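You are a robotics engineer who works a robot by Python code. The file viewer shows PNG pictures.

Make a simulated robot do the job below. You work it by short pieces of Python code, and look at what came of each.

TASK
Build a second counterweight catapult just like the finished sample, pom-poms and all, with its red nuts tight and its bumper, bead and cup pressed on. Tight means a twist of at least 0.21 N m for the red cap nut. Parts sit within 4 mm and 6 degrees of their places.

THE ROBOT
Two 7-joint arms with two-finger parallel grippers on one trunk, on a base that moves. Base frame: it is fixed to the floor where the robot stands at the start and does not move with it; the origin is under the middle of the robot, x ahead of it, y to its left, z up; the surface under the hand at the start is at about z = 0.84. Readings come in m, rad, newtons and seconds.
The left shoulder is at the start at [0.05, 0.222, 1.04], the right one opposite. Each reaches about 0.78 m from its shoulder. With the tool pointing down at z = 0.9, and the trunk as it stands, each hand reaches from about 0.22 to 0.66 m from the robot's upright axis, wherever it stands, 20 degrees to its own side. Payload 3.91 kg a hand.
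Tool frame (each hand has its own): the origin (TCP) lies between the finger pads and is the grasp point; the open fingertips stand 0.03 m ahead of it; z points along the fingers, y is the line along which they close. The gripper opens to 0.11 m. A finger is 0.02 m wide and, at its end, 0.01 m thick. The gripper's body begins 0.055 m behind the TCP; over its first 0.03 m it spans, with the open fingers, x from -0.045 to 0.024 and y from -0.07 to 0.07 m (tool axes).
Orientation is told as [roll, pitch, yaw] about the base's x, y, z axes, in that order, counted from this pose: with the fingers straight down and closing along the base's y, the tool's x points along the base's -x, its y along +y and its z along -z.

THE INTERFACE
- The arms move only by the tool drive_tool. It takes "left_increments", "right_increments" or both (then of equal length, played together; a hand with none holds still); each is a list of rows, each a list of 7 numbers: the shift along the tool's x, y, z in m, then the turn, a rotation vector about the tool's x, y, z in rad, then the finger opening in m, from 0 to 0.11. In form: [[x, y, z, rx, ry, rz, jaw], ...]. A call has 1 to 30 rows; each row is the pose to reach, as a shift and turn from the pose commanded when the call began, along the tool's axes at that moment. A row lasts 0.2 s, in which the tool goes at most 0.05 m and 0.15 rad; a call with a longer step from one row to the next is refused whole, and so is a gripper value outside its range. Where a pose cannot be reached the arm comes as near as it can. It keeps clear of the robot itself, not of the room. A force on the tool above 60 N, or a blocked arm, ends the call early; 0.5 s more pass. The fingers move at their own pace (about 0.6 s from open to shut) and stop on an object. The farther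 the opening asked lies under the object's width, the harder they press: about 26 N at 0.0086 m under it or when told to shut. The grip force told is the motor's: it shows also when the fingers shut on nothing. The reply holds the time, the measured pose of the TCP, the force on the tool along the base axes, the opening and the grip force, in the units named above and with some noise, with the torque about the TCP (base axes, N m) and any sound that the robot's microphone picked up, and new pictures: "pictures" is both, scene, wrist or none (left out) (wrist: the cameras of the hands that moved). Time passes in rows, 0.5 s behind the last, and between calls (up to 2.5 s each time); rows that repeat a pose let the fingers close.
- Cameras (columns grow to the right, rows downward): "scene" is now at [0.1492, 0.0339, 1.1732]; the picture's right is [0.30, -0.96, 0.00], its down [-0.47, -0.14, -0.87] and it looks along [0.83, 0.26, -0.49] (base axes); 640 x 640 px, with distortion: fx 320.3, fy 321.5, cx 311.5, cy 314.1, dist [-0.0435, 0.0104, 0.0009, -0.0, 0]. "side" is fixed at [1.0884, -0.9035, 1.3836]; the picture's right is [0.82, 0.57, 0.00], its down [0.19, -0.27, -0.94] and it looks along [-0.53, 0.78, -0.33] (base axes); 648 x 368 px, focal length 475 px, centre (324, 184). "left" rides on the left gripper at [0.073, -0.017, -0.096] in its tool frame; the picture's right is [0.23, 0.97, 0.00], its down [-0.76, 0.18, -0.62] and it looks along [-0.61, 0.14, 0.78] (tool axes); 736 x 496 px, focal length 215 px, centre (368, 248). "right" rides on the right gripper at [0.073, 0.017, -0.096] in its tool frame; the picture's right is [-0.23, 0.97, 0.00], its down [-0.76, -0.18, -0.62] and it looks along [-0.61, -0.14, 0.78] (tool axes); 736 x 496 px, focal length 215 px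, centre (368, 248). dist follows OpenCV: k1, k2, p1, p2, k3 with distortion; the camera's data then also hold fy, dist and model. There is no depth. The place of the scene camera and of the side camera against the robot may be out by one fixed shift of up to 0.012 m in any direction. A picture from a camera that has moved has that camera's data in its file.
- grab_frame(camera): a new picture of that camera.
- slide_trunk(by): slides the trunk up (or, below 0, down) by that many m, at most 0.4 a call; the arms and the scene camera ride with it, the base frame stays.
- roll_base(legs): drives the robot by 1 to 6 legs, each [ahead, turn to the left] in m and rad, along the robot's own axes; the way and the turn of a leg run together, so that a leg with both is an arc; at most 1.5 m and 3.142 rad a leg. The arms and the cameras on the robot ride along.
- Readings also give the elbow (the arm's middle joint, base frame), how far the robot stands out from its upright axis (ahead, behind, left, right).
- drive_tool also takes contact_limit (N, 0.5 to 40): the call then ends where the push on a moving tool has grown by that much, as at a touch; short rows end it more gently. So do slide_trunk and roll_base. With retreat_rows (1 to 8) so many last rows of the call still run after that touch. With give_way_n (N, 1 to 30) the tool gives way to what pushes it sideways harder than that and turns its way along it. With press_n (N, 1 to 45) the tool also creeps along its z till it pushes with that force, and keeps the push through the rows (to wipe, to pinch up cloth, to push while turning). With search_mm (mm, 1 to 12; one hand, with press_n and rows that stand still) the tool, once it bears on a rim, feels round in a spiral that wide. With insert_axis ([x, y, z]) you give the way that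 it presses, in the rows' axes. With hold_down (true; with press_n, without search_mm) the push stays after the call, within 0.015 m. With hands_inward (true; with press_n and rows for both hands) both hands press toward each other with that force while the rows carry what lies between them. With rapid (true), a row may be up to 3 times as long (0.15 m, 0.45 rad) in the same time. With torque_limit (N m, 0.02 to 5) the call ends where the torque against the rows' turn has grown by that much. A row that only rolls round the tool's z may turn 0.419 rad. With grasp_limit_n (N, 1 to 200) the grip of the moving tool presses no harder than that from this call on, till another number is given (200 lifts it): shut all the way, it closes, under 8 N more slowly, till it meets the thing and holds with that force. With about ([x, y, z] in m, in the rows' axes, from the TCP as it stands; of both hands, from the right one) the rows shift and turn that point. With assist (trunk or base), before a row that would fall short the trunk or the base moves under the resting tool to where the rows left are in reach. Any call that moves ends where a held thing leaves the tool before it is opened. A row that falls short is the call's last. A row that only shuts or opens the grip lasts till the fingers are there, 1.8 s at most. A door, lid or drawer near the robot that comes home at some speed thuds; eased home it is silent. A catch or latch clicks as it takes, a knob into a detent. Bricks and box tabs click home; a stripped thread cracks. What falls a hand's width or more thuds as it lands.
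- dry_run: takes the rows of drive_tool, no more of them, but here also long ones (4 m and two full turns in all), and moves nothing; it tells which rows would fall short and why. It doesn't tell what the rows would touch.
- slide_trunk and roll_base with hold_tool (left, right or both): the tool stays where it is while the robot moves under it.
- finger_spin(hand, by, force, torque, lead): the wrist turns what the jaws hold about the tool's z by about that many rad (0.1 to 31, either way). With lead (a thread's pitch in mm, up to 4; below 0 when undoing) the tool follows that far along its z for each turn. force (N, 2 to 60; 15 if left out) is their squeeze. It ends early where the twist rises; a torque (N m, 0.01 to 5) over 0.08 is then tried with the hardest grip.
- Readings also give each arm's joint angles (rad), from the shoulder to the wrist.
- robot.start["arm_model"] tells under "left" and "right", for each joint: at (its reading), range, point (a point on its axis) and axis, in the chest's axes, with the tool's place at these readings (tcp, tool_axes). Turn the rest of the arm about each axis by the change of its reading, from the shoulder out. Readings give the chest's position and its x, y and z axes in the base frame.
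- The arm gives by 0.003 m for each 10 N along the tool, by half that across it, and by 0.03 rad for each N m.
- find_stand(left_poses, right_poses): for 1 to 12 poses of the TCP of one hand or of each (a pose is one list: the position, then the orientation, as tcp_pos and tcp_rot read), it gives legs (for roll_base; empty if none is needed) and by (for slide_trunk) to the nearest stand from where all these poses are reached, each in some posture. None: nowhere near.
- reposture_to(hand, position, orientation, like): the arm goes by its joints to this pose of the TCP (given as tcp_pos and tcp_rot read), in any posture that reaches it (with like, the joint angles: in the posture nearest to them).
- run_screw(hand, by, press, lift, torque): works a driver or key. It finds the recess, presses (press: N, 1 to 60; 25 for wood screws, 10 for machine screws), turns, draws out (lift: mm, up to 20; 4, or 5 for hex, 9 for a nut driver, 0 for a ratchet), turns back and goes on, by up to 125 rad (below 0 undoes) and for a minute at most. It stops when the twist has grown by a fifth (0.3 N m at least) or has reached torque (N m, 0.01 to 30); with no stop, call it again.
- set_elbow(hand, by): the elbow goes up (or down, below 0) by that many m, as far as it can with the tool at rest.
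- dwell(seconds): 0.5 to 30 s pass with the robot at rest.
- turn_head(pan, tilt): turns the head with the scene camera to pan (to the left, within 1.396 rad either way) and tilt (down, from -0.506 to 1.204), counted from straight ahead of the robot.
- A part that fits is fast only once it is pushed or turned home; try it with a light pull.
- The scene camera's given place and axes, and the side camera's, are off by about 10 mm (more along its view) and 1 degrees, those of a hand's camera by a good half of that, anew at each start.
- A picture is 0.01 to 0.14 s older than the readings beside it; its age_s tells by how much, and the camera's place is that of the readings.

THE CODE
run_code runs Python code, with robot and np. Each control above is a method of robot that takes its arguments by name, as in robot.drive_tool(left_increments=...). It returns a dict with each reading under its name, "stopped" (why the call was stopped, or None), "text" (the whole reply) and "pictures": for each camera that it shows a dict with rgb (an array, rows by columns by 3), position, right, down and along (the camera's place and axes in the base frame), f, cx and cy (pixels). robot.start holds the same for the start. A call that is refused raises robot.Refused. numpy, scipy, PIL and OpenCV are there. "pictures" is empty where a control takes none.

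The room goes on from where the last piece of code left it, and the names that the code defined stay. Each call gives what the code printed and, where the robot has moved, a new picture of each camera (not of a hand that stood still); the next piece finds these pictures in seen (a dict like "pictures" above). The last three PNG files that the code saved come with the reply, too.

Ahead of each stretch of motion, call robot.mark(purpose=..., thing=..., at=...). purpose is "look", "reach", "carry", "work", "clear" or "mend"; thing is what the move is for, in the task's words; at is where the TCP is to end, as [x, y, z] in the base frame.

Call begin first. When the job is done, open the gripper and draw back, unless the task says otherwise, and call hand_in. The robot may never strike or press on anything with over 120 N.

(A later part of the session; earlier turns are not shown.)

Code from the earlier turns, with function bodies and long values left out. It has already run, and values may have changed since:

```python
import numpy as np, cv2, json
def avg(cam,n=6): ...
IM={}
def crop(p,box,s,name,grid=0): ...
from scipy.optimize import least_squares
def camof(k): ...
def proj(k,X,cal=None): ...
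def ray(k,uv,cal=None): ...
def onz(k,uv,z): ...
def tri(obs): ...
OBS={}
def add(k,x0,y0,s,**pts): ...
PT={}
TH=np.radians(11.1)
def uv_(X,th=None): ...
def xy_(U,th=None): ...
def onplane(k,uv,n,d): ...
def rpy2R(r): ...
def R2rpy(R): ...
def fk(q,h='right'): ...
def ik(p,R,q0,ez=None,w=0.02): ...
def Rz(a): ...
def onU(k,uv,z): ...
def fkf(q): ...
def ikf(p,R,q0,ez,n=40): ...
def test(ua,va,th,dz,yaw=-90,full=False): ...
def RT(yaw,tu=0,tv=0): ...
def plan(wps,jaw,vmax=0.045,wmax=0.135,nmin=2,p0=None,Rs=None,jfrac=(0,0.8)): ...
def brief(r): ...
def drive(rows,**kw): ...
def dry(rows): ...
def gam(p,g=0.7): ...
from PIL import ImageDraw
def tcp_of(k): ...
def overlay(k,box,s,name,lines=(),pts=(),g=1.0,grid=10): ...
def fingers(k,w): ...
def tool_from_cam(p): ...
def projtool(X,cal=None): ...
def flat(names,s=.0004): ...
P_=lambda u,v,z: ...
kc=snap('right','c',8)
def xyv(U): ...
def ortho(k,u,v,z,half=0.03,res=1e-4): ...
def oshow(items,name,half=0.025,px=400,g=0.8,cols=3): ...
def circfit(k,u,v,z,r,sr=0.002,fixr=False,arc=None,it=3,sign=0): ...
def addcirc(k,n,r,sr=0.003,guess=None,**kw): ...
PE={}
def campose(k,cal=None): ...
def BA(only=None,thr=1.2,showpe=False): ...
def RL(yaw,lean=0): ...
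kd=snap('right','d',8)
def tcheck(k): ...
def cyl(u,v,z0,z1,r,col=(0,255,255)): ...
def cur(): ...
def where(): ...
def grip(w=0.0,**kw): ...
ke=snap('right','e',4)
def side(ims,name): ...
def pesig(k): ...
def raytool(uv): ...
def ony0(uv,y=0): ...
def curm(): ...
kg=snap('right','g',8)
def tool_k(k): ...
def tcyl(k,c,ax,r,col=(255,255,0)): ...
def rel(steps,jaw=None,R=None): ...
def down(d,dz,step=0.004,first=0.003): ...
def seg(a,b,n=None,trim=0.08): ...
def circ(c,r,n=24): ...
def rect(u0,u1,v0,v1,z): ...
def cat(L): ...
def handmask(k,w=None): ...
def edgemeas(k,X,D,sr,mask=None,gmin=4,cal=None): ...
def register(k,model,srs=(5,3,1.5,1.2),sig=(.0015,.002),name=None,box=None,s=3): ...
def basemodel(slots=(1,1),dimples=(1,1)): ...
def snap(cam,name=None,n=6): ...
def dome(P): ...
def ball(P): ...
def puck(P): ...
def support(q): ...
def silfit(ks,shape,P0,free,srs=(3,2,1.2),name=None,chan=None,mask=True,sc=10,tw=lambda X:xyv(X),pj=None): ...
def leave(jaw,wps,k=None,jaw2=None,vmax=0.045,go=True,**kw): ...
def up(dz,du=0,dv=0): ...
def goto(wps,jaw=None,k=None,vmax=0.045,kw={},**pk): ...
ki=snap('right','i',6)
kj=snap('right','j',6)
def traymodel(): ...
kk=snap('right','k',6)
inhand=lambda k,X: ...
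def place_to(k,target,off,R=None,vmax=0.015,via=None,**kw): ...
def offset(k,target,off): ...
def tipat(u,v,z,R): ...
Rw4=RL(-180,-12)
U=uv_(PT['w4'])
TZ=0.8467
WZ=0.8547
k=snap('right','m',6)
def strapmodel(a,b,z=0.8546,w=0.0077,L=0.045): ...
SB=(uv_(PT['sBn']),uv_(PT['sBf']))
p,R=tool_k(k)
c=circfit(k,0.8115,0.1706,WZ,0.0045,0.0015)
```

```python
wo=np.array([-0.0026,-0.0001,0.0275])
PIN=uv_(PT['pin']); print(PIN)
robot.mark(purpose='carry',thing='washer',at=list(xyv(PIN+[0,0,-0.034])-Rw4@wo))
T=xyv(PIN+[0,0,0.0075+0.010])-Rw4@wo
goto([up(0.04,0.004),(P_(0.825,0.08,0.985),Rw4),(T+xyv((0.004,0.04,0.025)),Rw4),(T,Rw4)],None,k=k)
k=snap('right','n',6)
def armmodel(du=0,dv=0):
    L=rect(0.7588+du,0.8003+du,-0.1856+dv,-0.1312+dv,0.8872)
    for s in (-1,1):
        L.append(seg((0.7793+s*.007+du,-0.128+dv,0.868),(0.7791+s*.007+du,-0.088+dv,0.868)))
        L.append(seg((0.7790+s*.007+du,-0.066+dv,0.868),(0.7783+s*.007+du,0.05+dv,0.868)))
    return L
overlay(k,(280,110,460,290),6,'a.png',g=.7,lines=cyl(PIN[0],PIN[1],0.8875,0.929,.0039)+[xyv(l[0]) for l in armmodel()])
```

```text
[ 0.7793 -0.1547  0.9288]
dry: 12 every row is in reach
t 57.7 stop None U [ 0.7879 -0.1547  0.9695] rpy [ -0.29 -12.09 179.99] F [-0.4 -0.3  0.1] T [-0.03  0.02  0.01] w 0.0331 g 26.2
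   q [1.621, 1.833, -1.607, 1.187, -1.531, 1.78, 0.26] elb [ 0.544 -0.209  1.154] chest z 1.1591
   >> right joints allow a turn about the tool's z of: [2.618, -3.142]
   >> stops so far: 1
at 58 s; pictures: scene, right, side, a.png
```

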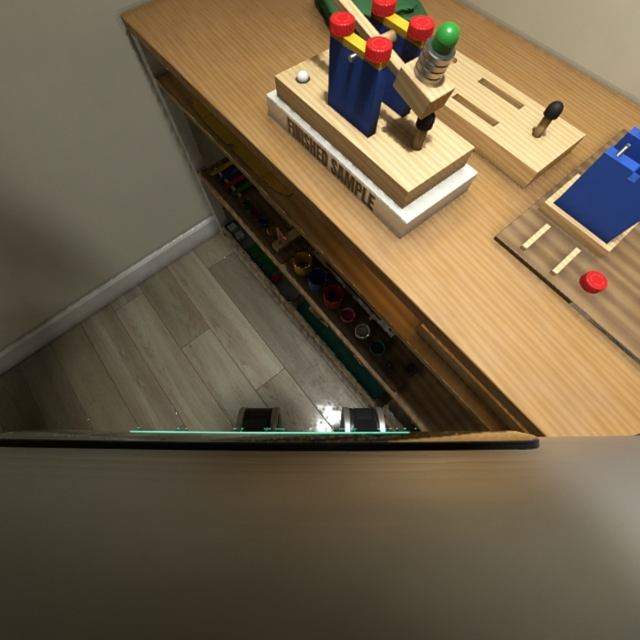

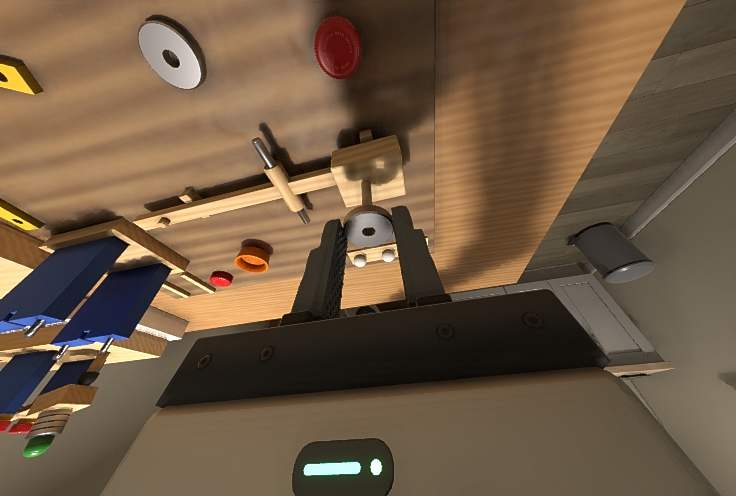

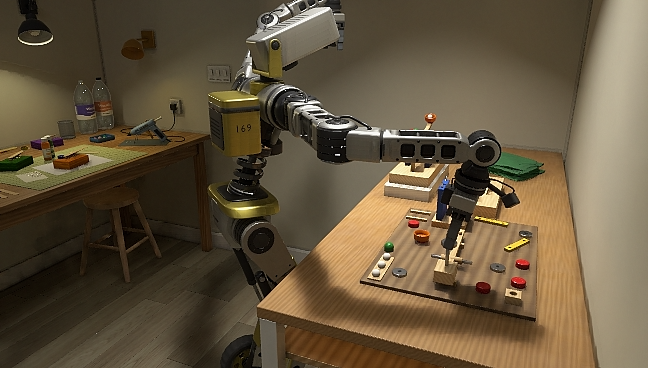

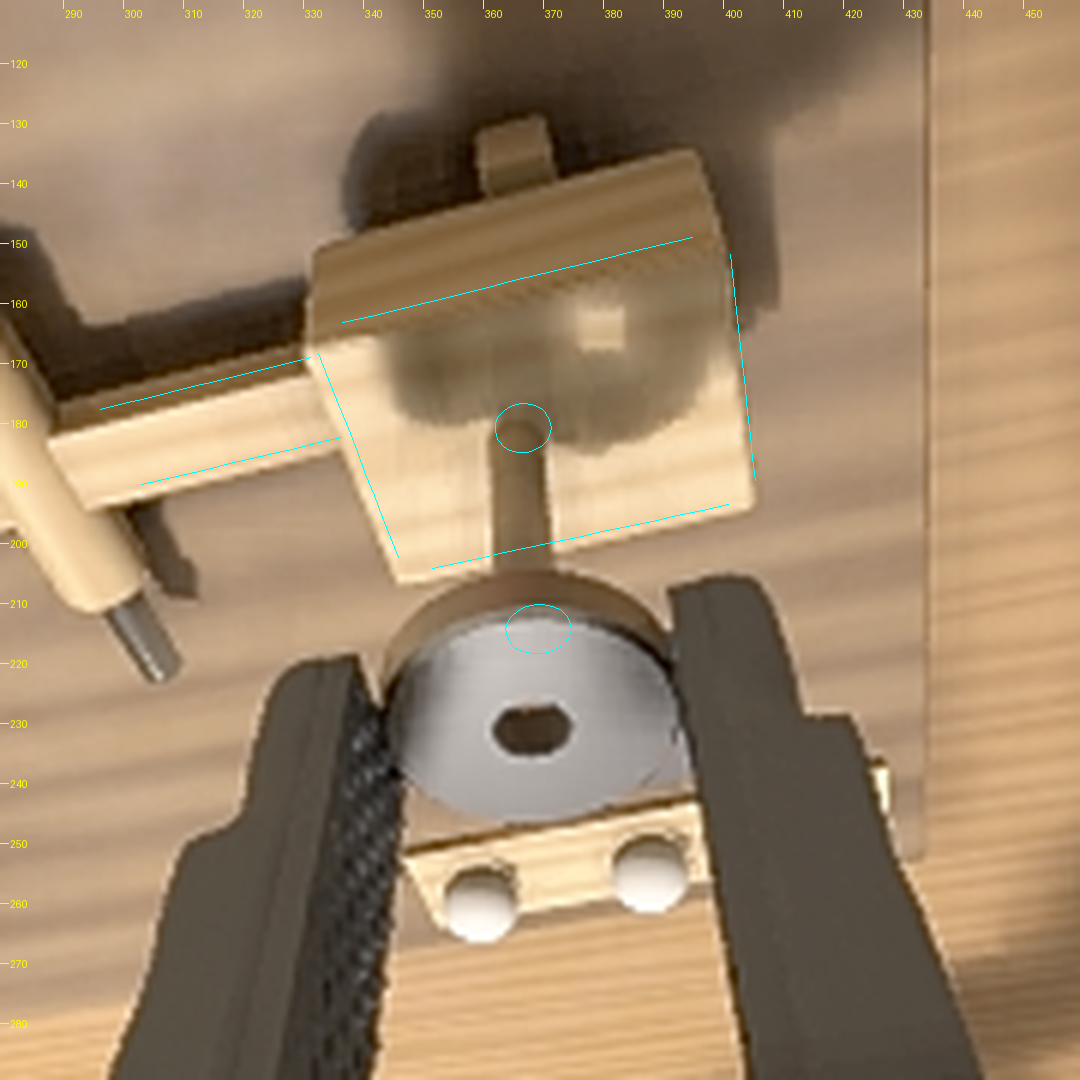

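```python
add(k,280,110,6,kNR=(757,507),p2=(481,905),p3=(650,874),tNR=(928,858))
for n,rr in [('w2',.0045)]: addcirc(k,n,rr,0.003)
t1=addcirc(k,'nut4',0.0095,0.002)
for n in ['u2br','u2Br','u1br','u2sr','sAr','cpeg','hFR','hNR']: print(n,proj(k,PT[n]))
overlay(k,(0,0,380,380),3.2,'a.png',g=.7,pts=[PT[n] for n in ['u2br','u2Br','u1br','u2sr','sAr','cpeg','hFR','hNR','w2','nut4','nut1','u1sr']])
```

```text
w2 right_n [ 0.8788 -0.0486  0.8548] 4.48 0.07 72
nut4 right_n [ 0.8589 -0.1573  0.858 ] 10.07 0.36 70
u2br [ 41.4031 311.5852]
u2Br [115.6691 232.3978]
u1br [113.0455 331.3416]
u2sr [ 25.3661 333.9293]
sAr [-4.7013 69.3589]
cpeg [161.6485 221.8394]
hFR [116.2545 224.4844]
hNR [184.0799 269.3971]
at 58 s; pictures: a.png
```

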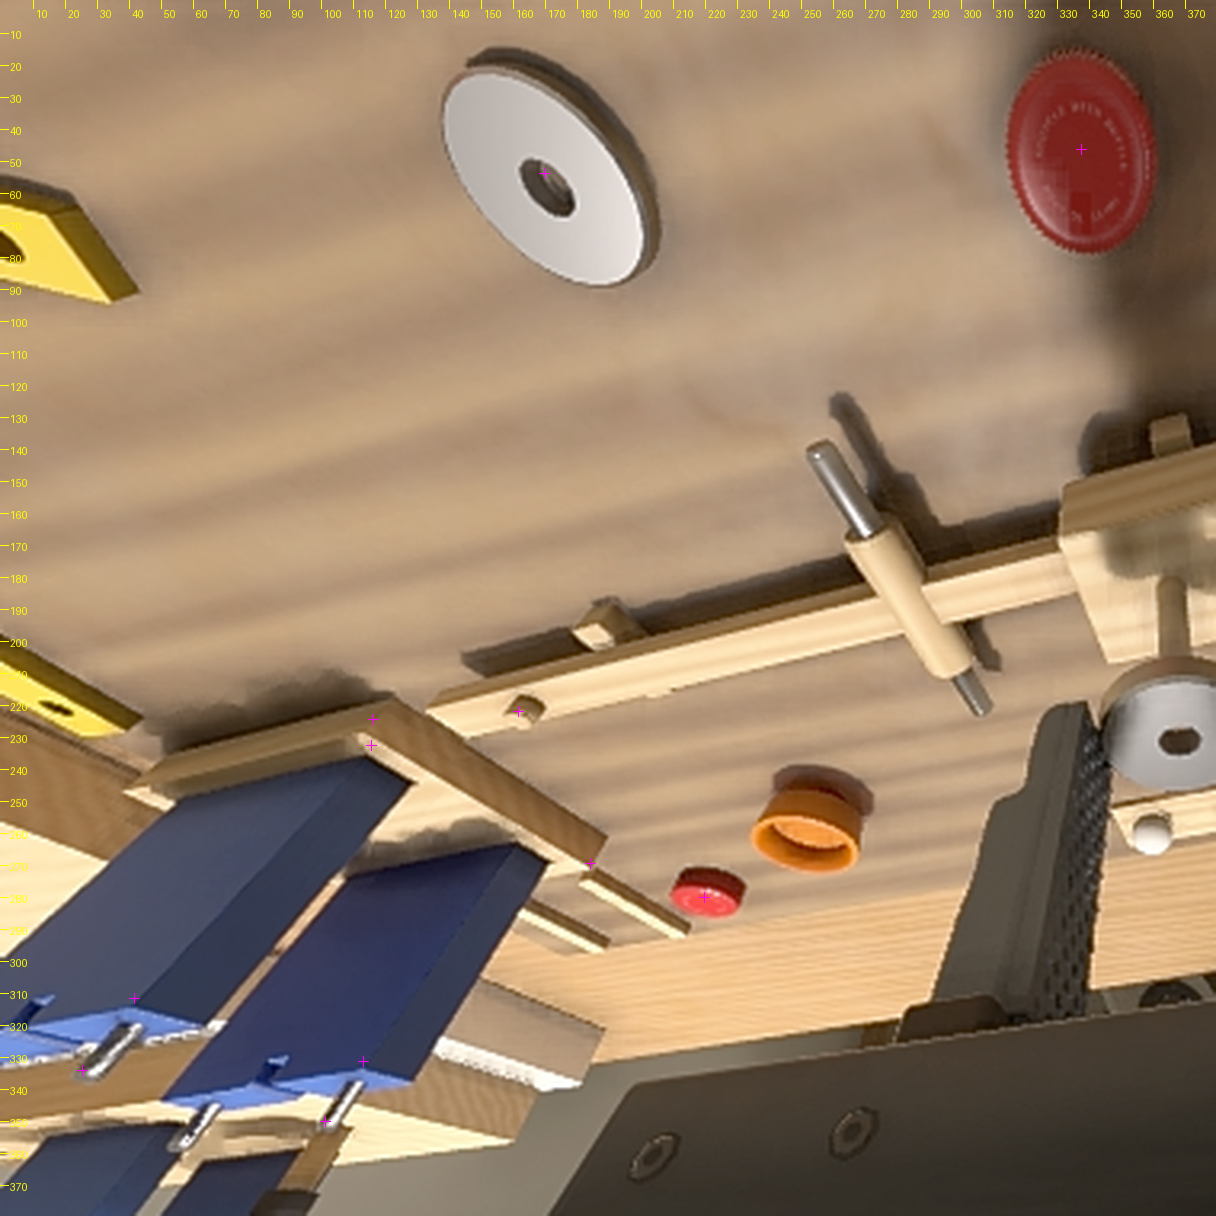

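```python
OBS['nut4'].pop(k); OBS['hFR'].pop(kc); OBS['hFR'].pop(kk); OBS['hFR'].pop(kg); OBS.pop('hFR'); PT.pop('hFR')
add(k,0,0,3.2,u2br=(128,1007),u1br=(355,1069),u2sr=(87,1075),u1sr=(330,1127),hNR=(587,867),nut1=(706,901),cpeg=(524,722),sBn=(56,708))
red=lambda A:A[...,0]-A[...,1]*1.0
NUT4=silfit([k,kd,ke,kc],puck,[0.860,-0.1565,TZ,0.0165,0.0115],[0,1,3,4],name='b.png',chan=red)
BA(only=['pin','kNR','w2','cpeg','nut4'],showpe='right_n')
def uprmodel(u,v,z): return rect(u-.0077,u+.0077,v-.045,v-.008,z)[:3:1]+rect(u-.0077,u+.0077,v+.008,v+.045,z)
p,R=tool_k(k); print(uv_(p))
c=circfit(k,*uv_(p+R@wo),0.0045,0.0015); print(c, R.T@(xyv(c[0])-p))
PIN=uv_(PT['pin']); offset(k,PIN,wo)
overlay(k,(320,130,420,250),9,'a.png',g=.7,lines=cyl(PIN[0],PIN[1],0.8875,0.929,.0039)+[xyv(l[0]) for l in armmodel()])
```

```text
sil [ 0.8598 -0.1561  0.8467  0.0145  0.013 ] med 0.16 n 85
right [-0.3 -5.7  0.8] [-0.32  0.18  0.3 ] +- [0.3 0.3 0.6]
right_n [ 1.1  0.1 -0.6] [-0.03 -0.08 -0.03] +- [0.4 0.4 0.4]
tNL [0.603  0.2467 0.8462] [0.5 0.5 0.7] 7 {'right0': 0.8, 'scene4': 1.7}
nut1 [0.645  0.1134 0.8583] [0.5 0.4 0.7] 9 {'scene4': 1.4}
cpeg [0.7781 0.0585 0.8764] [0.4 0.4 0.6] 7 {'right_n': 1.2}
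p2 [ 0.6343 -0.1534  0.8593] [0.7 0.7 0.9] 7 {'right_n': 28.6}
p3 [ 0.6351 -0.1958  0.8587] [0.7 0.6 0.8] 8 {'right_c': 0.8, 'right_i': 1.0, 'right_n': 30.0}
w2 [ 0.8805 -0.0497  0.8553] [0.5 0.5 0.7] 7 {}
kNR [ 0.7589 -0.1856  0.887 ] [0.5 0.5 0.7] 5 {'scene0': 1.0, 'right_i': 1.0}
pin [ 0.7792 -0.1547  0.9291] [0.5 0.6 0.8] 4 {'scene0': 0.8}
tFL [0.9594 0.25   0.8462] [1.  0.8 0.8] 3 {'side0': 1.3}
nut4 [ 0.8598 -0.1557  0.8584] [0.6 0.6 0.7] 3 {'right_c': 1.2}
sbFR [0.6317 0.3501 0.9139] [0.6 0.6 1. ] 4 {'scene4': 1.0, 'left0': 1.5, 'scene1': 0.8}
hNR [0.691  0.1283 0.8647] [0.5 0.4 0.7] 6 {'right_n': 1.8}
skNL [0.5479 0.4447 1.0068] [0.9 1.  1. ] 5 {'scene4': 1.5, 'left_b': 0.8, 'left0': 1.1}
u2br [0.7699 0.1386 0.9568] [0.4 0.4 0.6] 4 {'right_n': 2.9}
u2sl [0.7621 0.2158 0.9721] [0.4 0.4 0.6] 5 {'right_b': 2.0, 'right0': 0.9}
u1br [0.7153 0.1387 0.9567] [0.4 0.4 0.6] 4 {'right_n': 3.0}
[ 0.7889 -0.1536  0.9705]
(array([ 0.7803, -0.1532,  0.9441]), np.float64(0.004411595398531421), 0.06138853883997514, 72) [-0.0028 -0.0003  0.0276]
offset mm [ 1.4  1.3 15.1] rpy [  -0.25  -12.09 -179.91]
at 58 s; pictures: b.png, a.png
```

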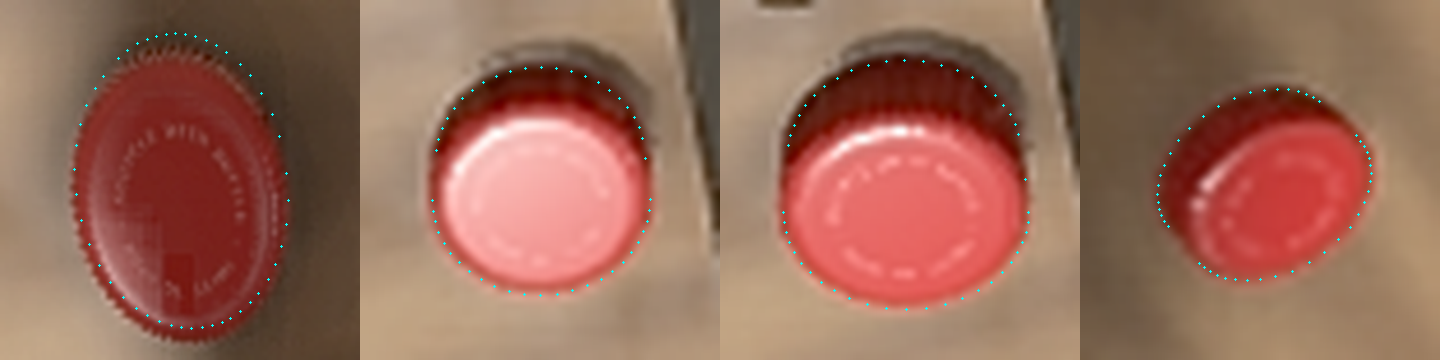

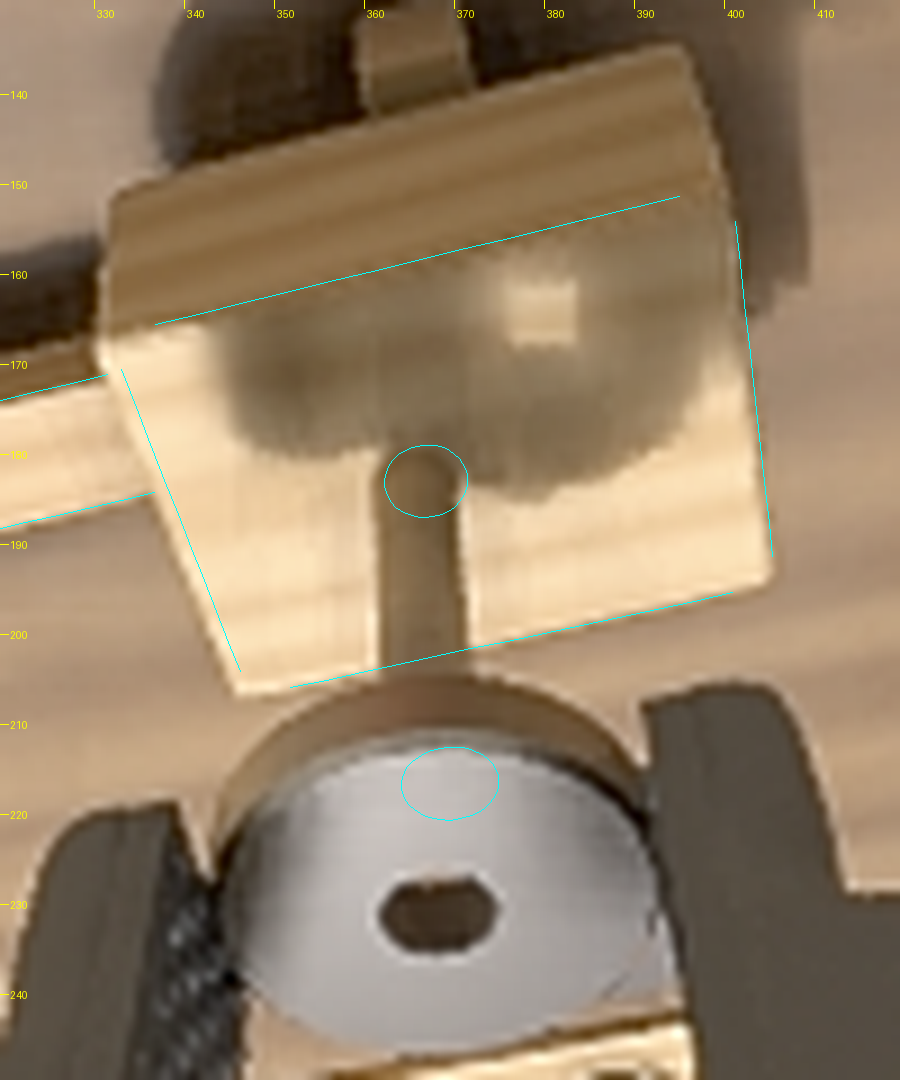

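```python
OBS['p1'][k]=OBS['p2'].pop(k); OBS['p2'][k]=OBS['p3'].pop(k)
add(k,320,130,9,kNL=(234,695),kNR=(774,583),kFL=(97,343))
add(ki,400,0,4.2,kNL=(96,537),kFL=(172,18))
add(kj,400,0,3.6,kNL=(122,578))
BA(only=['pin','kNR','kNL','kFL','kFR','w2','cpeg','nut4','p1','p2'],showpe='right_n')
def rod(P):
    u,v,z0,z1,r=P[:5]; t=np.linspace(0,2*np.pi,48,endpoint=False)
    return np.vstack([np.c_[u+a*np.cos(t),v+a*np.sin(t),np.full(48,z)] for a,z in [(r,z0),(r,z1-.001),(r-.001,z1)]])
def rodedges(k,u,v,z0,z1,r):
    C=uv_(campose(k)[0]); d=np.array([u-C[0],v-C[1]]); d/=np.linalg.norm(d); n=np.array([-d[1],d[0]])
    return [seg(np.r_[np.array([u,v])+s*r*n,z0],np.r_[np.array([u,v])+s*r*n,z1],n=12) for s in (-1,1)]
def fitmodel(ks,fn,P0,free,srs=(2.5,1.5,1.2),name=None,box=None,s=6,gmin=4):
    P=np.array(P0,float); free=list(free)
    for sr in srs:
        M=[]
        for k in ks:
            X,D=cat(fn(k,P)); i,nrm,m,g=edgemeas(k,X,D,sr,handmask(k) if k.startswith('right') else None,gmin); M.append((k,i,nrm,m))
        def f(x):
            Q=P.copy(); Q[free]=x
            return np.concatenate([((proj(k,xyv(cat(fn(k,Q))[0][i]))-m[i])*nrm[i]).sum(1) for k,i,nrm,m in M])
        so=least_squares(f,P[free],loss='cauchy',f_scale=.4,x_scale=.001); P[free]=so.x
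    print('fit',P,'med',round(float(np.median(np.abs(so.fun))),2),'n',len(so.fun))
    if name:
        k=ks[0]; q=proj(k,xyv(cat(fn(k,P))[0][M[0][1]]))
        box=box or tuple(int(x) for x in np.r_[q.min(0)-10,q.max(0)+10]); s=min(10,1300/(box[2]-box[0]),900/(box[3]-box[1]))
        im=crop(gam(IM[k],.7),box,s,None,10); dr=ImageDraw.Draw(im)
        for x,e in zip((q+.5-box[:2])*s,so.fun): dr.ellipse([x[0]-1.2,x[1]-1.2,x[0]+1.2,x[1]+1.2],fill=(0,255,0) if abs(e)<.5 else (255,0,255))
        im.save(name)
    return P
def blockfn(k,P):
    u,v,z,hw,v1,v0,r=P
    C=[(u-hw,v+v0,z),(u+hw,v+v0,z),(u+hw,v+v1,z),(u-hw,v+v1,z)]
    return [seg(C[i],C[(i+1)%4],n=14) for i in range(4)]+rodedges(k,u,v,z+.002,z+.039,r)
BL=fitmodel([ki,kj],blockfn,[0.7794,-0.1547,0.887,0.0208,0.0237,-0.0309,0.0039],range(7),name='b.png')
BL2=fitmodel([k],blockfn,BL,[0,1],name='a.png')
offset(k,[BL2[0],BL2[1],0.929],wo)
```

```text
right [-0.3 -5.7  0.8] [-0.32  0.19  0.32] +- [0.3 0.3 0.6]
right_n [ 1.1 -0.1 -0.5] [-0.03 -0.06 -0.05] +- [0.4 0.4 0.4]
tNL [0.603  0.2467 0.8461] [0.5 0.5 0.7] 7 {'right0': 0.8, 'scene4': 1.6}
nut1 [0.645  0.1135 0.8583] [0.5 0.4 0.7] 9 {'scene4': 1.4}
cpeg [0.7782 0.0587 0.8766] [0.4 0.4 0.6] 7 {'right_n': 1.3}
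p1 [ 0.6349 -0.1117  0.8583] [0.6 0.5 0.7] 8 {}
p2 [ 0.635  -0.1538  0.8584] [0.7 0.5 0.8] 7 {'right_c': 0.8}
w2 [ 0.8805 -0.0498  0.8552] [0.5 0.5 0.7] 7 {}
kNR [ 0.759  -0.1855  0.8873] [0.5 0.5 0.7] 5 {'scene0': 0.8}
kFR [ 0.8    -0.1851  0.8882] [0.6 0.6 1. ] 3 {'side0': 0.9}
pin [ 0.7793 -0.1542  0.9296] [0.5 0.5 0.8] 4 {'scene0': 1.0}
tFL [0.9595 0.2501 0.8462] [1.  0.8 0.8] 3 {'side0': 1.3}
nut4 [ 0.8598 -0.1556  0.8583] [0.6 0.6 0.7] 3 {'right_c': 1.2}
sbFR [0.6318 0.3502 0.9138] [0.6 0.6 1. ] 4 {'scene4': 1.0, 'left0': 1.5, 'scene1': 0.8}
hNR [0.691  0.1283 0.8647] [0.5 0.4 0.7] 6 {'right_n': 1.7}
skNL [0.5479 0.4447 1.0067] [0.9 1.  1. ] 5 {'scene4': 1.5, 'left_b': 0.8, 'left0': 1.0}
u2br [0.7699 0.1386 0.9568] [0.4 0.4 0.6] 4 {'right_n': 2.9}
u2sl [0.7621 0.2158 0.9721] [0.4 0.4 0.6] 5 {'right_b': 2.0, 'right0': 1.0}
u1br [0.7154 0.1387 0.9568] [0.4 0.4 0.6] 4 {'right_n': 2.9}
kNL [ 0.7583 -0.1313  0.8866] [0.5 0.5 0.8] 3 {'right_n': 1.9}
kFL [ 0.7999 -0.1303  0.8876] [0.5 0.4 0.7] 2 {}
fit [ 0.7793 -0.1535  0.8856  0.0211  0.023  -0.0336  0.0039] med 0.18 n 135
fit [ 0.7784 -0.1534  0.8856  0.0211  0.023  -0.0336  0.0039] med 0.31 n 58
offset mm [ 2.1 -0.2 15.3] rpy [  -0.25  -12.11 -179.93]
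at 58 s; pictures: b.png, a.png
```

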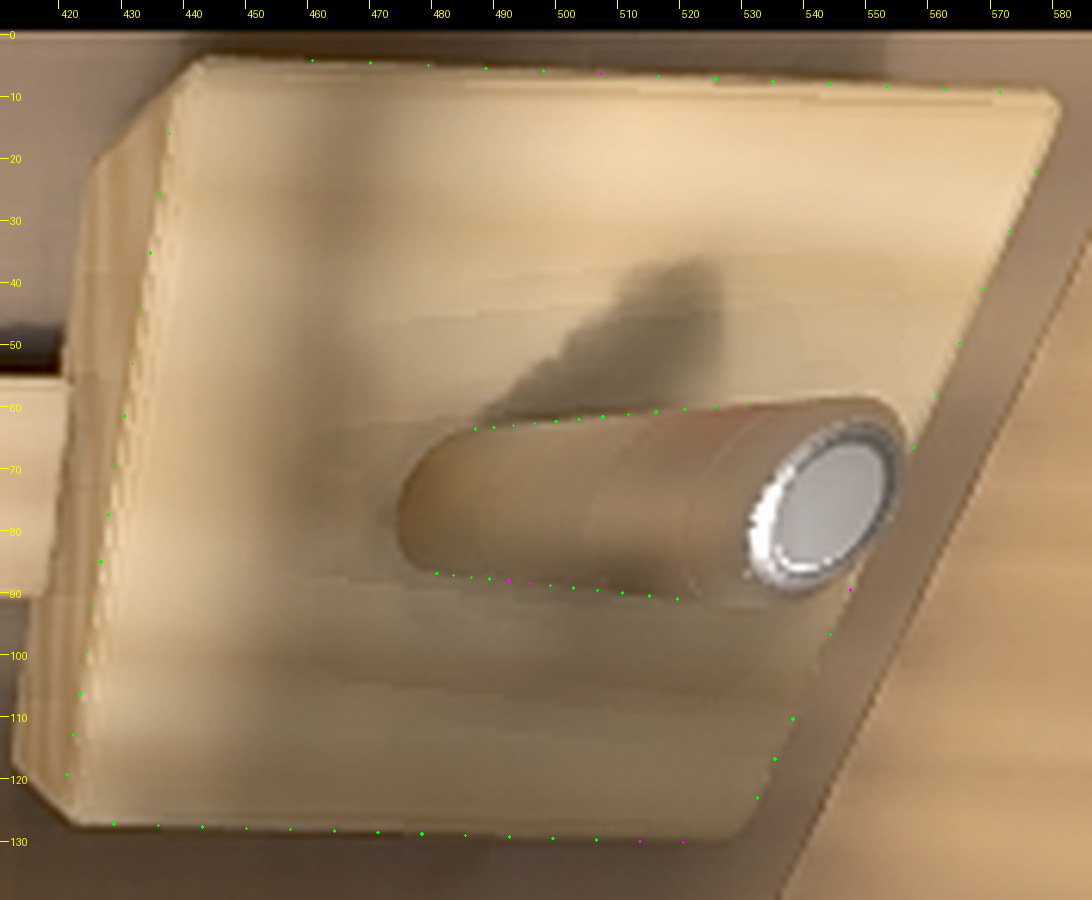

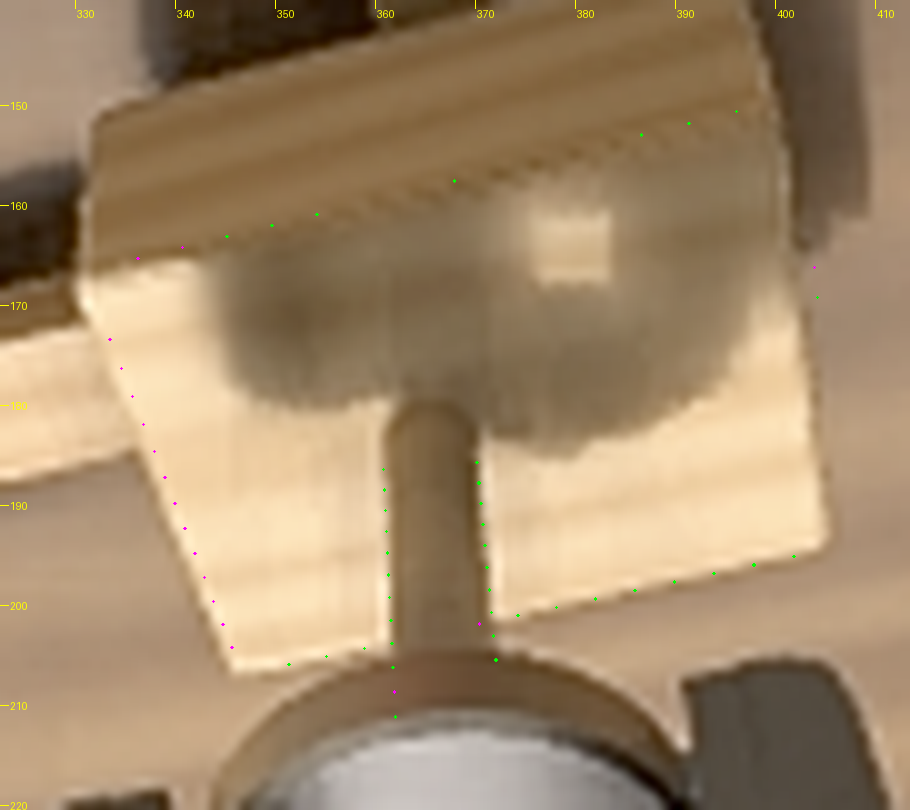

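```python
r=drive(rel(down((-0.0017,0.0),0.054,step=0.0045,first=0.002),R=Rw4),contact_limit=4)
k=snap('right','o',4); where()
overlay(k,(300,150,440,290),7,'a.png',g=.7)
```

```text
t 59.0 stop stopped in row 4 (right hand): the force on the tool changed by as much as was asked; the commanded pose now lies on the row's line, as far along as the tool got U [ 0.7845 -0.1529  0.9629] rpy [ -0.29 -12.09 179.99] F [-0.   1.5 -0.6] T [ 0.01 -0.    0.04] w 0.0331 g 26.5
   q [1.611, 1.845, -1.625, 1.21, -1.517, 1.754, 0.271] elb [ 0.539 -0.209  1.153] chest z 1.159
   >> right joints allow a turn about the tool's z of: [2.618, -3.142]
   >> stops so far: 1
   >> stopped in row 4 (right hand): the force on the tool changed by as much as was asked; the commanded pose now lies on the row's line, as far along as the tool got
true tcp [ 0.7849 -0.1537  0.9651] tip [ 0.7787 -0.1536  0.9358] rpy [ -0.16 -12.01 179.96]
at 59 s; pictures: scene, right, side, a.png
```

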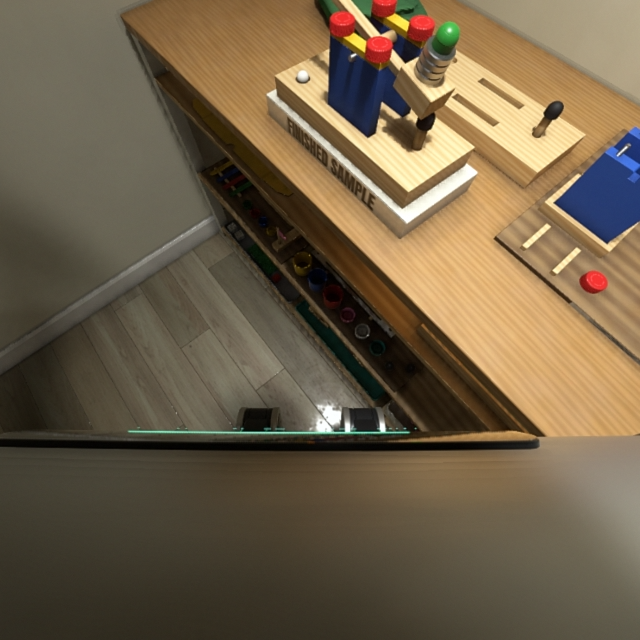

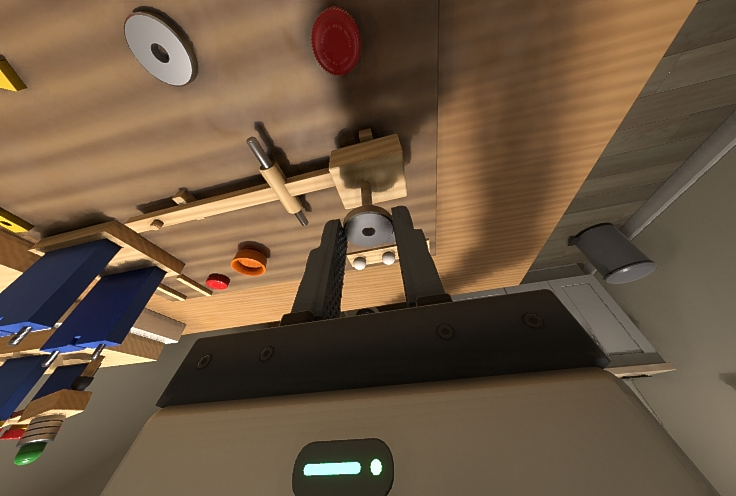

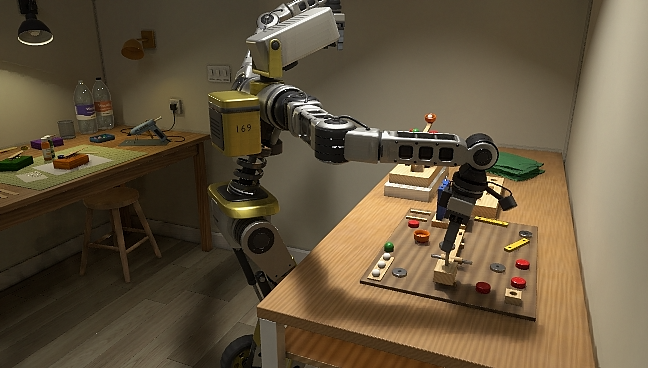

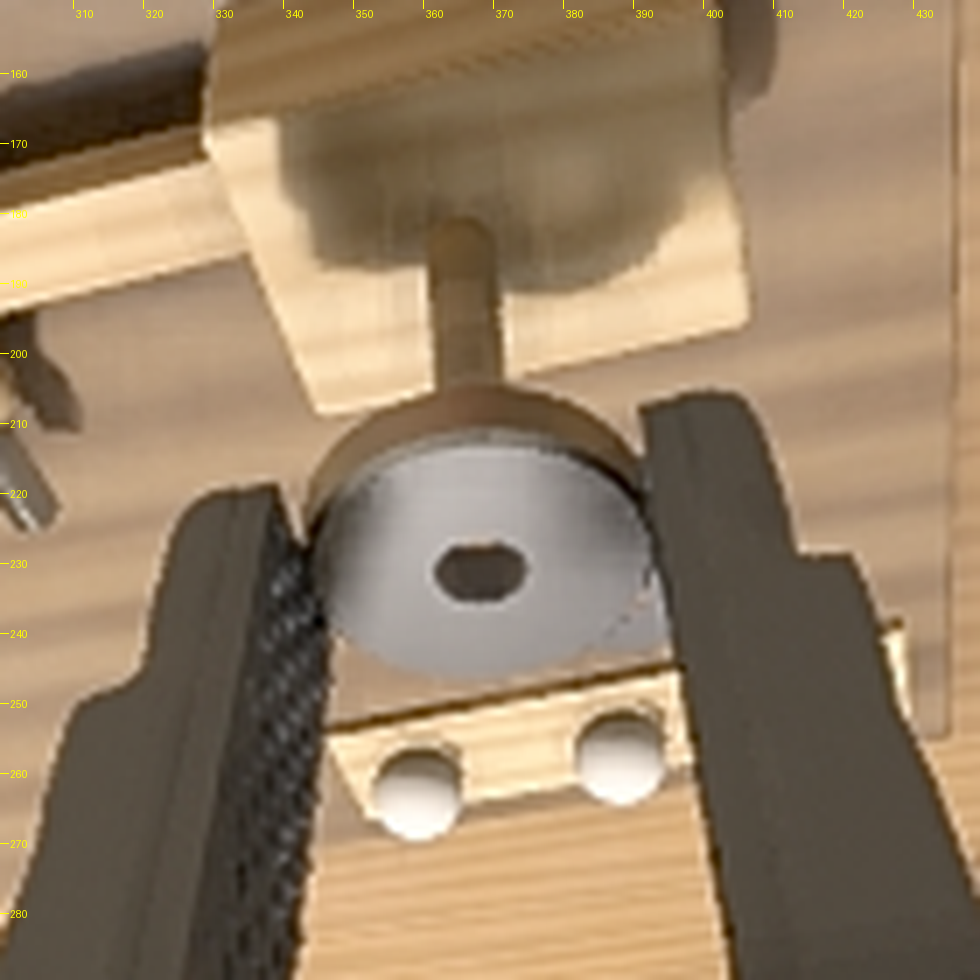

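```python
def trayedges():
    C=[np.r_[uv_(PT[n])[:2],TZ] for n in ['tNL','tNR','tFR','tFL']]
    return [seg(C[i],C[(i+1)%4],n=30) for i in range(4)]
def washer(n): 
    U=uv_(PT[n]); return [circ((U[0],U[1],WZ),.0045,16),circ((U[0],U[1],WZ),.0161,24)]
def holder(): return rect(0.6907,0.7785,0.1283,0.2381,0.8643)
def upr(u,v=0.1835,z=0.9567): return [seg((u+s*.0077,v+t*.008,z),(u+s*.0077,v+t*.045,z)) for s in (-1,1) for t in (-1,1)]+[seg((u-.0077,v+t*.045,z),(u+.0077,v+t*.045,z)) for t in (-1,1)]+[seg((u+s*.0077,v+t*.045,z),(u+s*.0077,v+t*.045,z-.085),n=8) for s in (-1,1) for t in (-1,1)]
SA=(uv_(PT['sAl']),uv_(PT['sAr']))
def world(ws=('w1','w2','w3'),arm=True):
    L=trayedges()+upr(0.7078)+upr(0.7622)+strapmodel(*SA)+strapmodel(*SB)+holder()
    for n in ws: L+=washer(n)
    if arm: L+=armmodel(0,0.0004)
    return cat(L)
for kx in ('right_n','right_o'):
    PE.pop(kx,None); register(kx,world(),name='b.png',box=(0,0,460,380),s=2.8)
    B=fitmodel([kx],blockfn,[0.7794,-0.1537,0.887,0.0208,0.0237,-0.0318,0.0039],[0,1]); offset(kx,[B[0],B[1],0.929],wo)
```

```text
reg right_n n 407 med px 0.23 inl 0.85 shift [ 1.2 -0.4 -1. ] [-0.05 -0.11  0.02]
fit [ 0.78   -0.1539  0.887   0.0208  0.0237 -0.0318  0.0039] med 0.2 n 72
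offset mm [ 0.7  0.1 14.6] rpy [  -0.24  -12.06 -179.87]
reg right_o n 378 med px 0.3 inl 0.84 shift [ 0.1  0.4 -2.1] [ 0.03 -0.07  0.17]
fit [ 0.78   -0.1539  0.887   0.0208  0.0237 -0.0318  0.0039] med 0.18 n 72
offset mm [-3.1  0.6  7.6] rpy [  -0.19  -11.95 -179.86]
at 59 s; pictures: b.png
```

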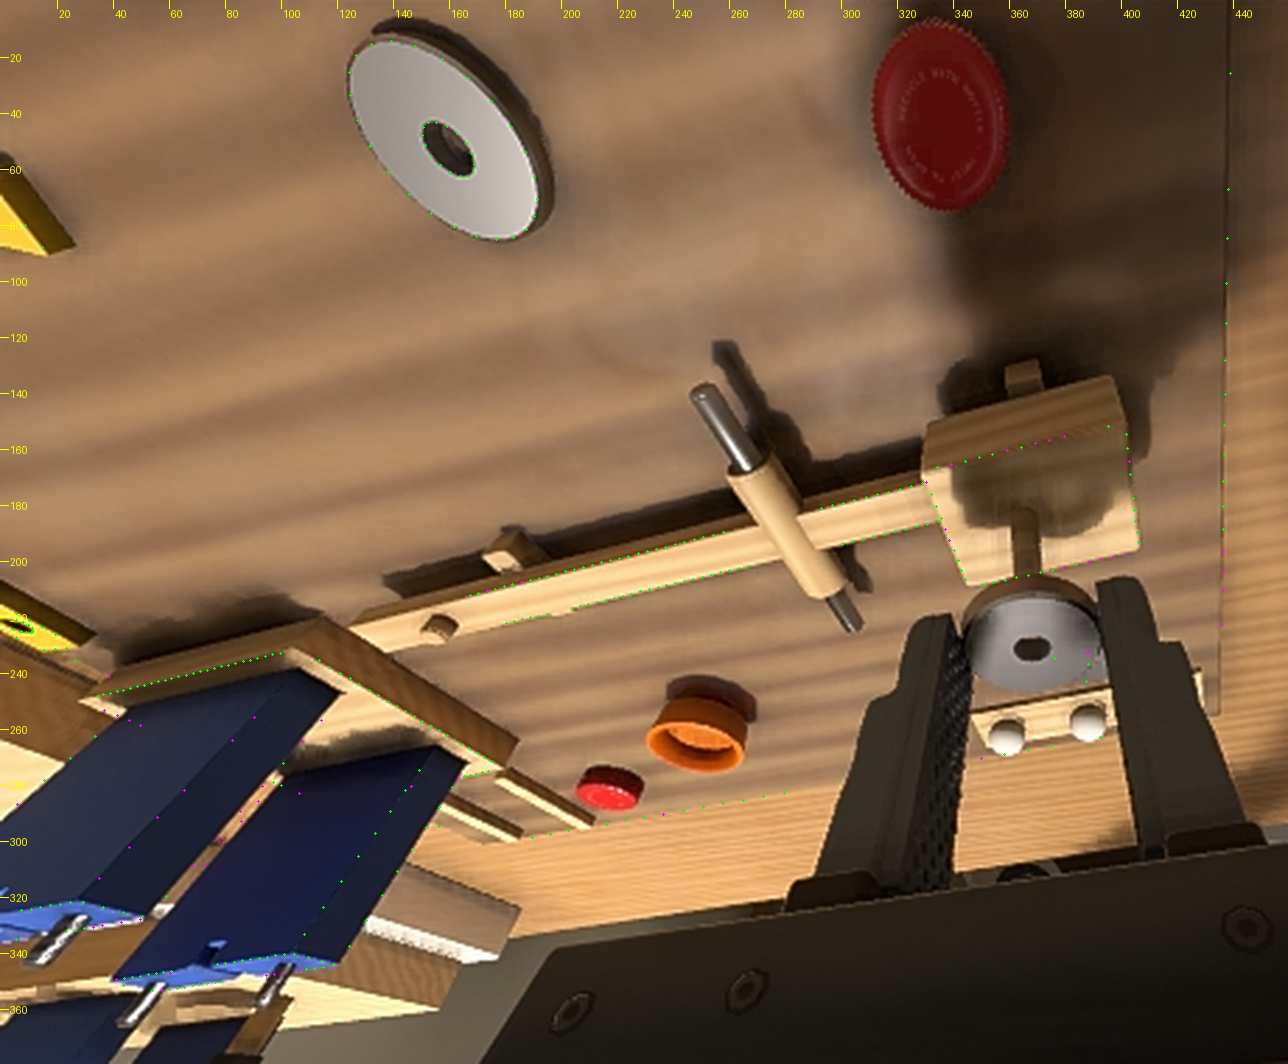

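```python
robot.mark(purpose='mend',thing='washer',at=list(P_(0.788,-0.154,0.965)))
r=drive(rel([(0.0005,0,0.002),(0.0027,-0.0005,0.003),(0.0027,-0.0005,0.002),(0.0027,-0.0005,0.001)],R=Rw4))
BLK=np.array([0.7797,-0.1538,0.887,0.0208,0.0237,-0.0318,0.0039])
def pinoff(name,off,ws=('w1','w2','w3'),pic='a.png'):
    k=snap('right',name,5); register(k,world(ws))
    B=fitmodel([k],blockfn,BLK,[0,1],name=pic); d=offset(k,[B[0],B[1],0.929],off); return k,d
k,d=pinoff('o2',wo)
```

```text
t 59.9 stop None U [ 0.7886 -0.1525  0.9636] rpy [ -0.29 -12.09 179.99] F [ 0.1  0.3 -0.1] T [-0.02  0.   -0.03] w 0.0331 g 25.9
   q [1.609, 1.831, -1.623, 1.187, -1.517, 1.756, 0.26] elb [ 0.544 -0.209  1.153] chest z 1.1591
   >> right joints allow a turn about the tool's z of: [2.618, -3.142]
   >> stops so far: 1
reg right_o2 n 391 med px 0.22 inl 0.85 shift [ 1.   0.  -0.3] [ 0.08 -0.16  0.16]
fit [ 0.7798 -0.1538  0.887   0.0208  0.0237 -0.0318  0.0039] med 0.25 n 63
offset mm [0.4 0.2 8.8] rpy [  -0.19  -12.05 -179.9 ]
at 60 s; pictures: scene, right, side, a.png
```

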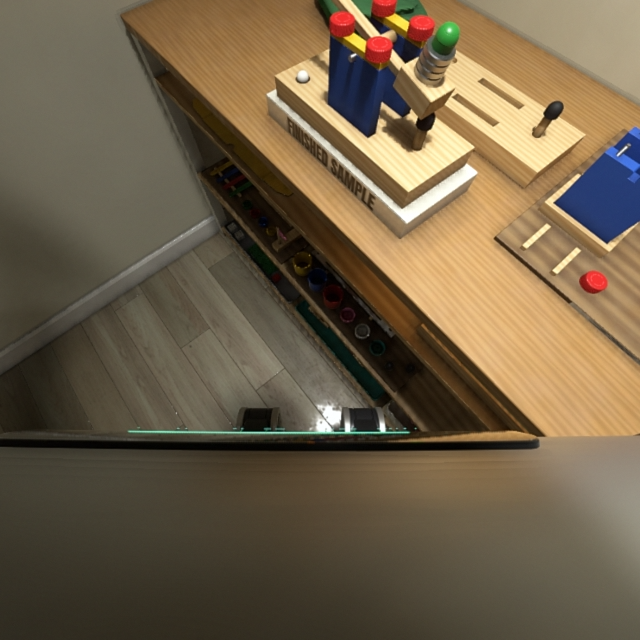

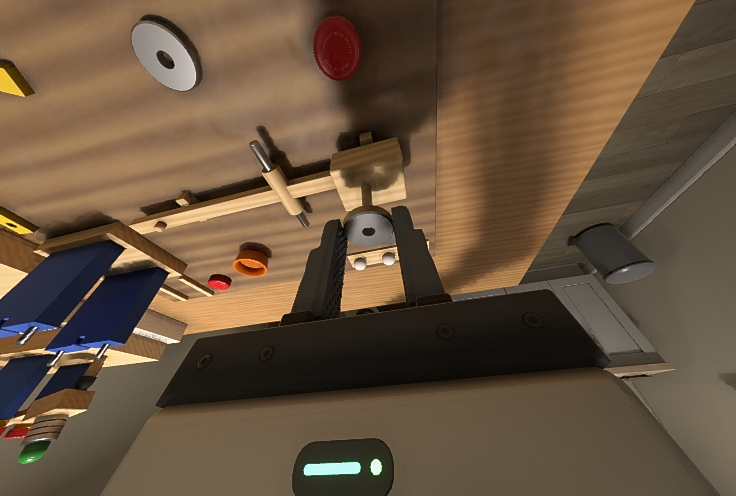

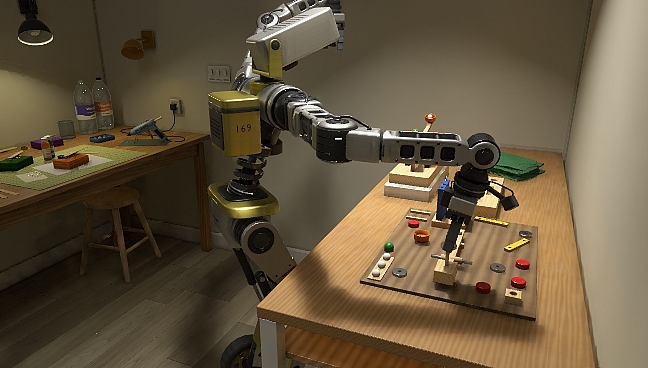

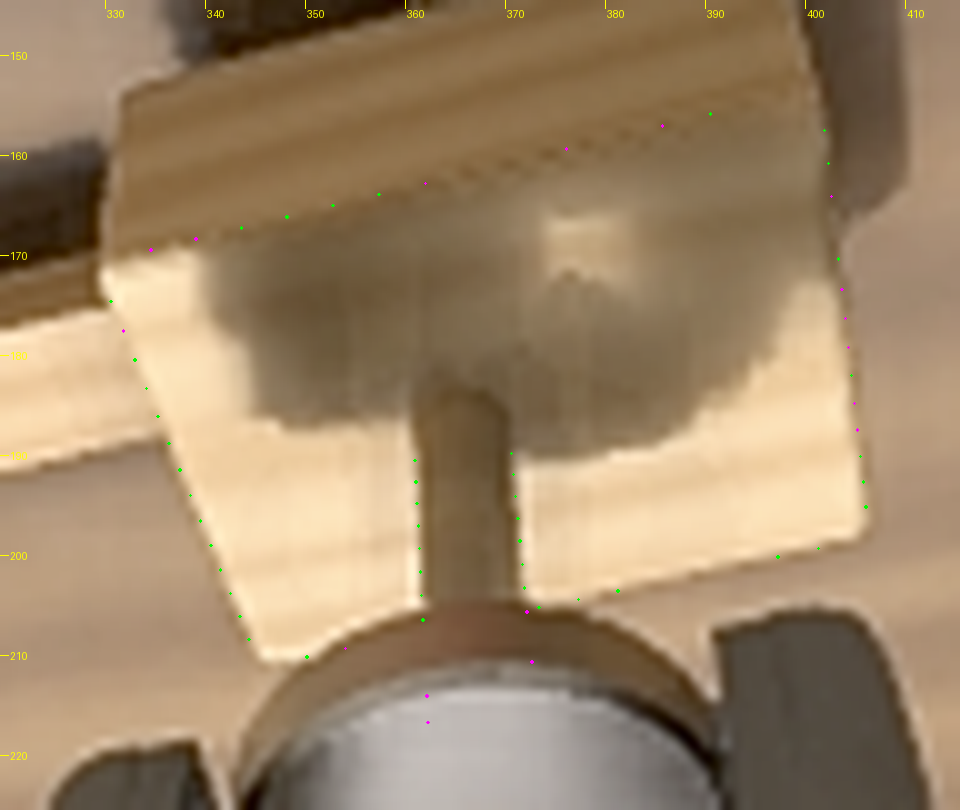

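```python
robot.mark(purpose='carry',thing='washer',at=list(P_(0.788,-0.154,0.921)))
r=drive(rel(down((0,0),0.047,step=0.0045,first=0.002),R=Rw4),contact_limit=4)
k,d=pinoff('o3',wo)
```

```text
t 62.7 stop stopped in row 11 (right hand): the force on the tool changed by as much as was asked; the commanded pose now lies on the row's line, as far along as the tool got U [ 0.7889 -0.1532  0.9204] rpy [ -0.17 -12.03 179.99] F [ 0.7 -0.   0.4] T [ 0.01 -0.07  0.02] w 0.0331 g 25.5
   q [1.562, 1.813, -1.749, 1.168, -1.442, 1.604, 0.243] elb [ 0.548 -0.203  1.156] chest z 1.159
   >> right joints allow a turn about the tool's z of: [2.618, -3.142]
   >> stops so far: 1
   >> stopped in row 11 (right hand): the force on the tool changed by as much as was asked; the commanded pose now lies on the row's line, as far along as the tool got
reg right_o3 n 329 med px 0.29 inl 0.82 shift [ 1.4 -0.2 -0.4] [-0.04 -0.12  0.13]
fit [ 0.78   -0.1537  0.887   0.0208  0.0237 -0.0318  0.0039] med 0.17 n 38
offset mm [  0.6  -0.6 -33.7] rpy [  -0.14  -12.03 -179.91]
at 64 s; pictures: scene, right, side, a.png
```

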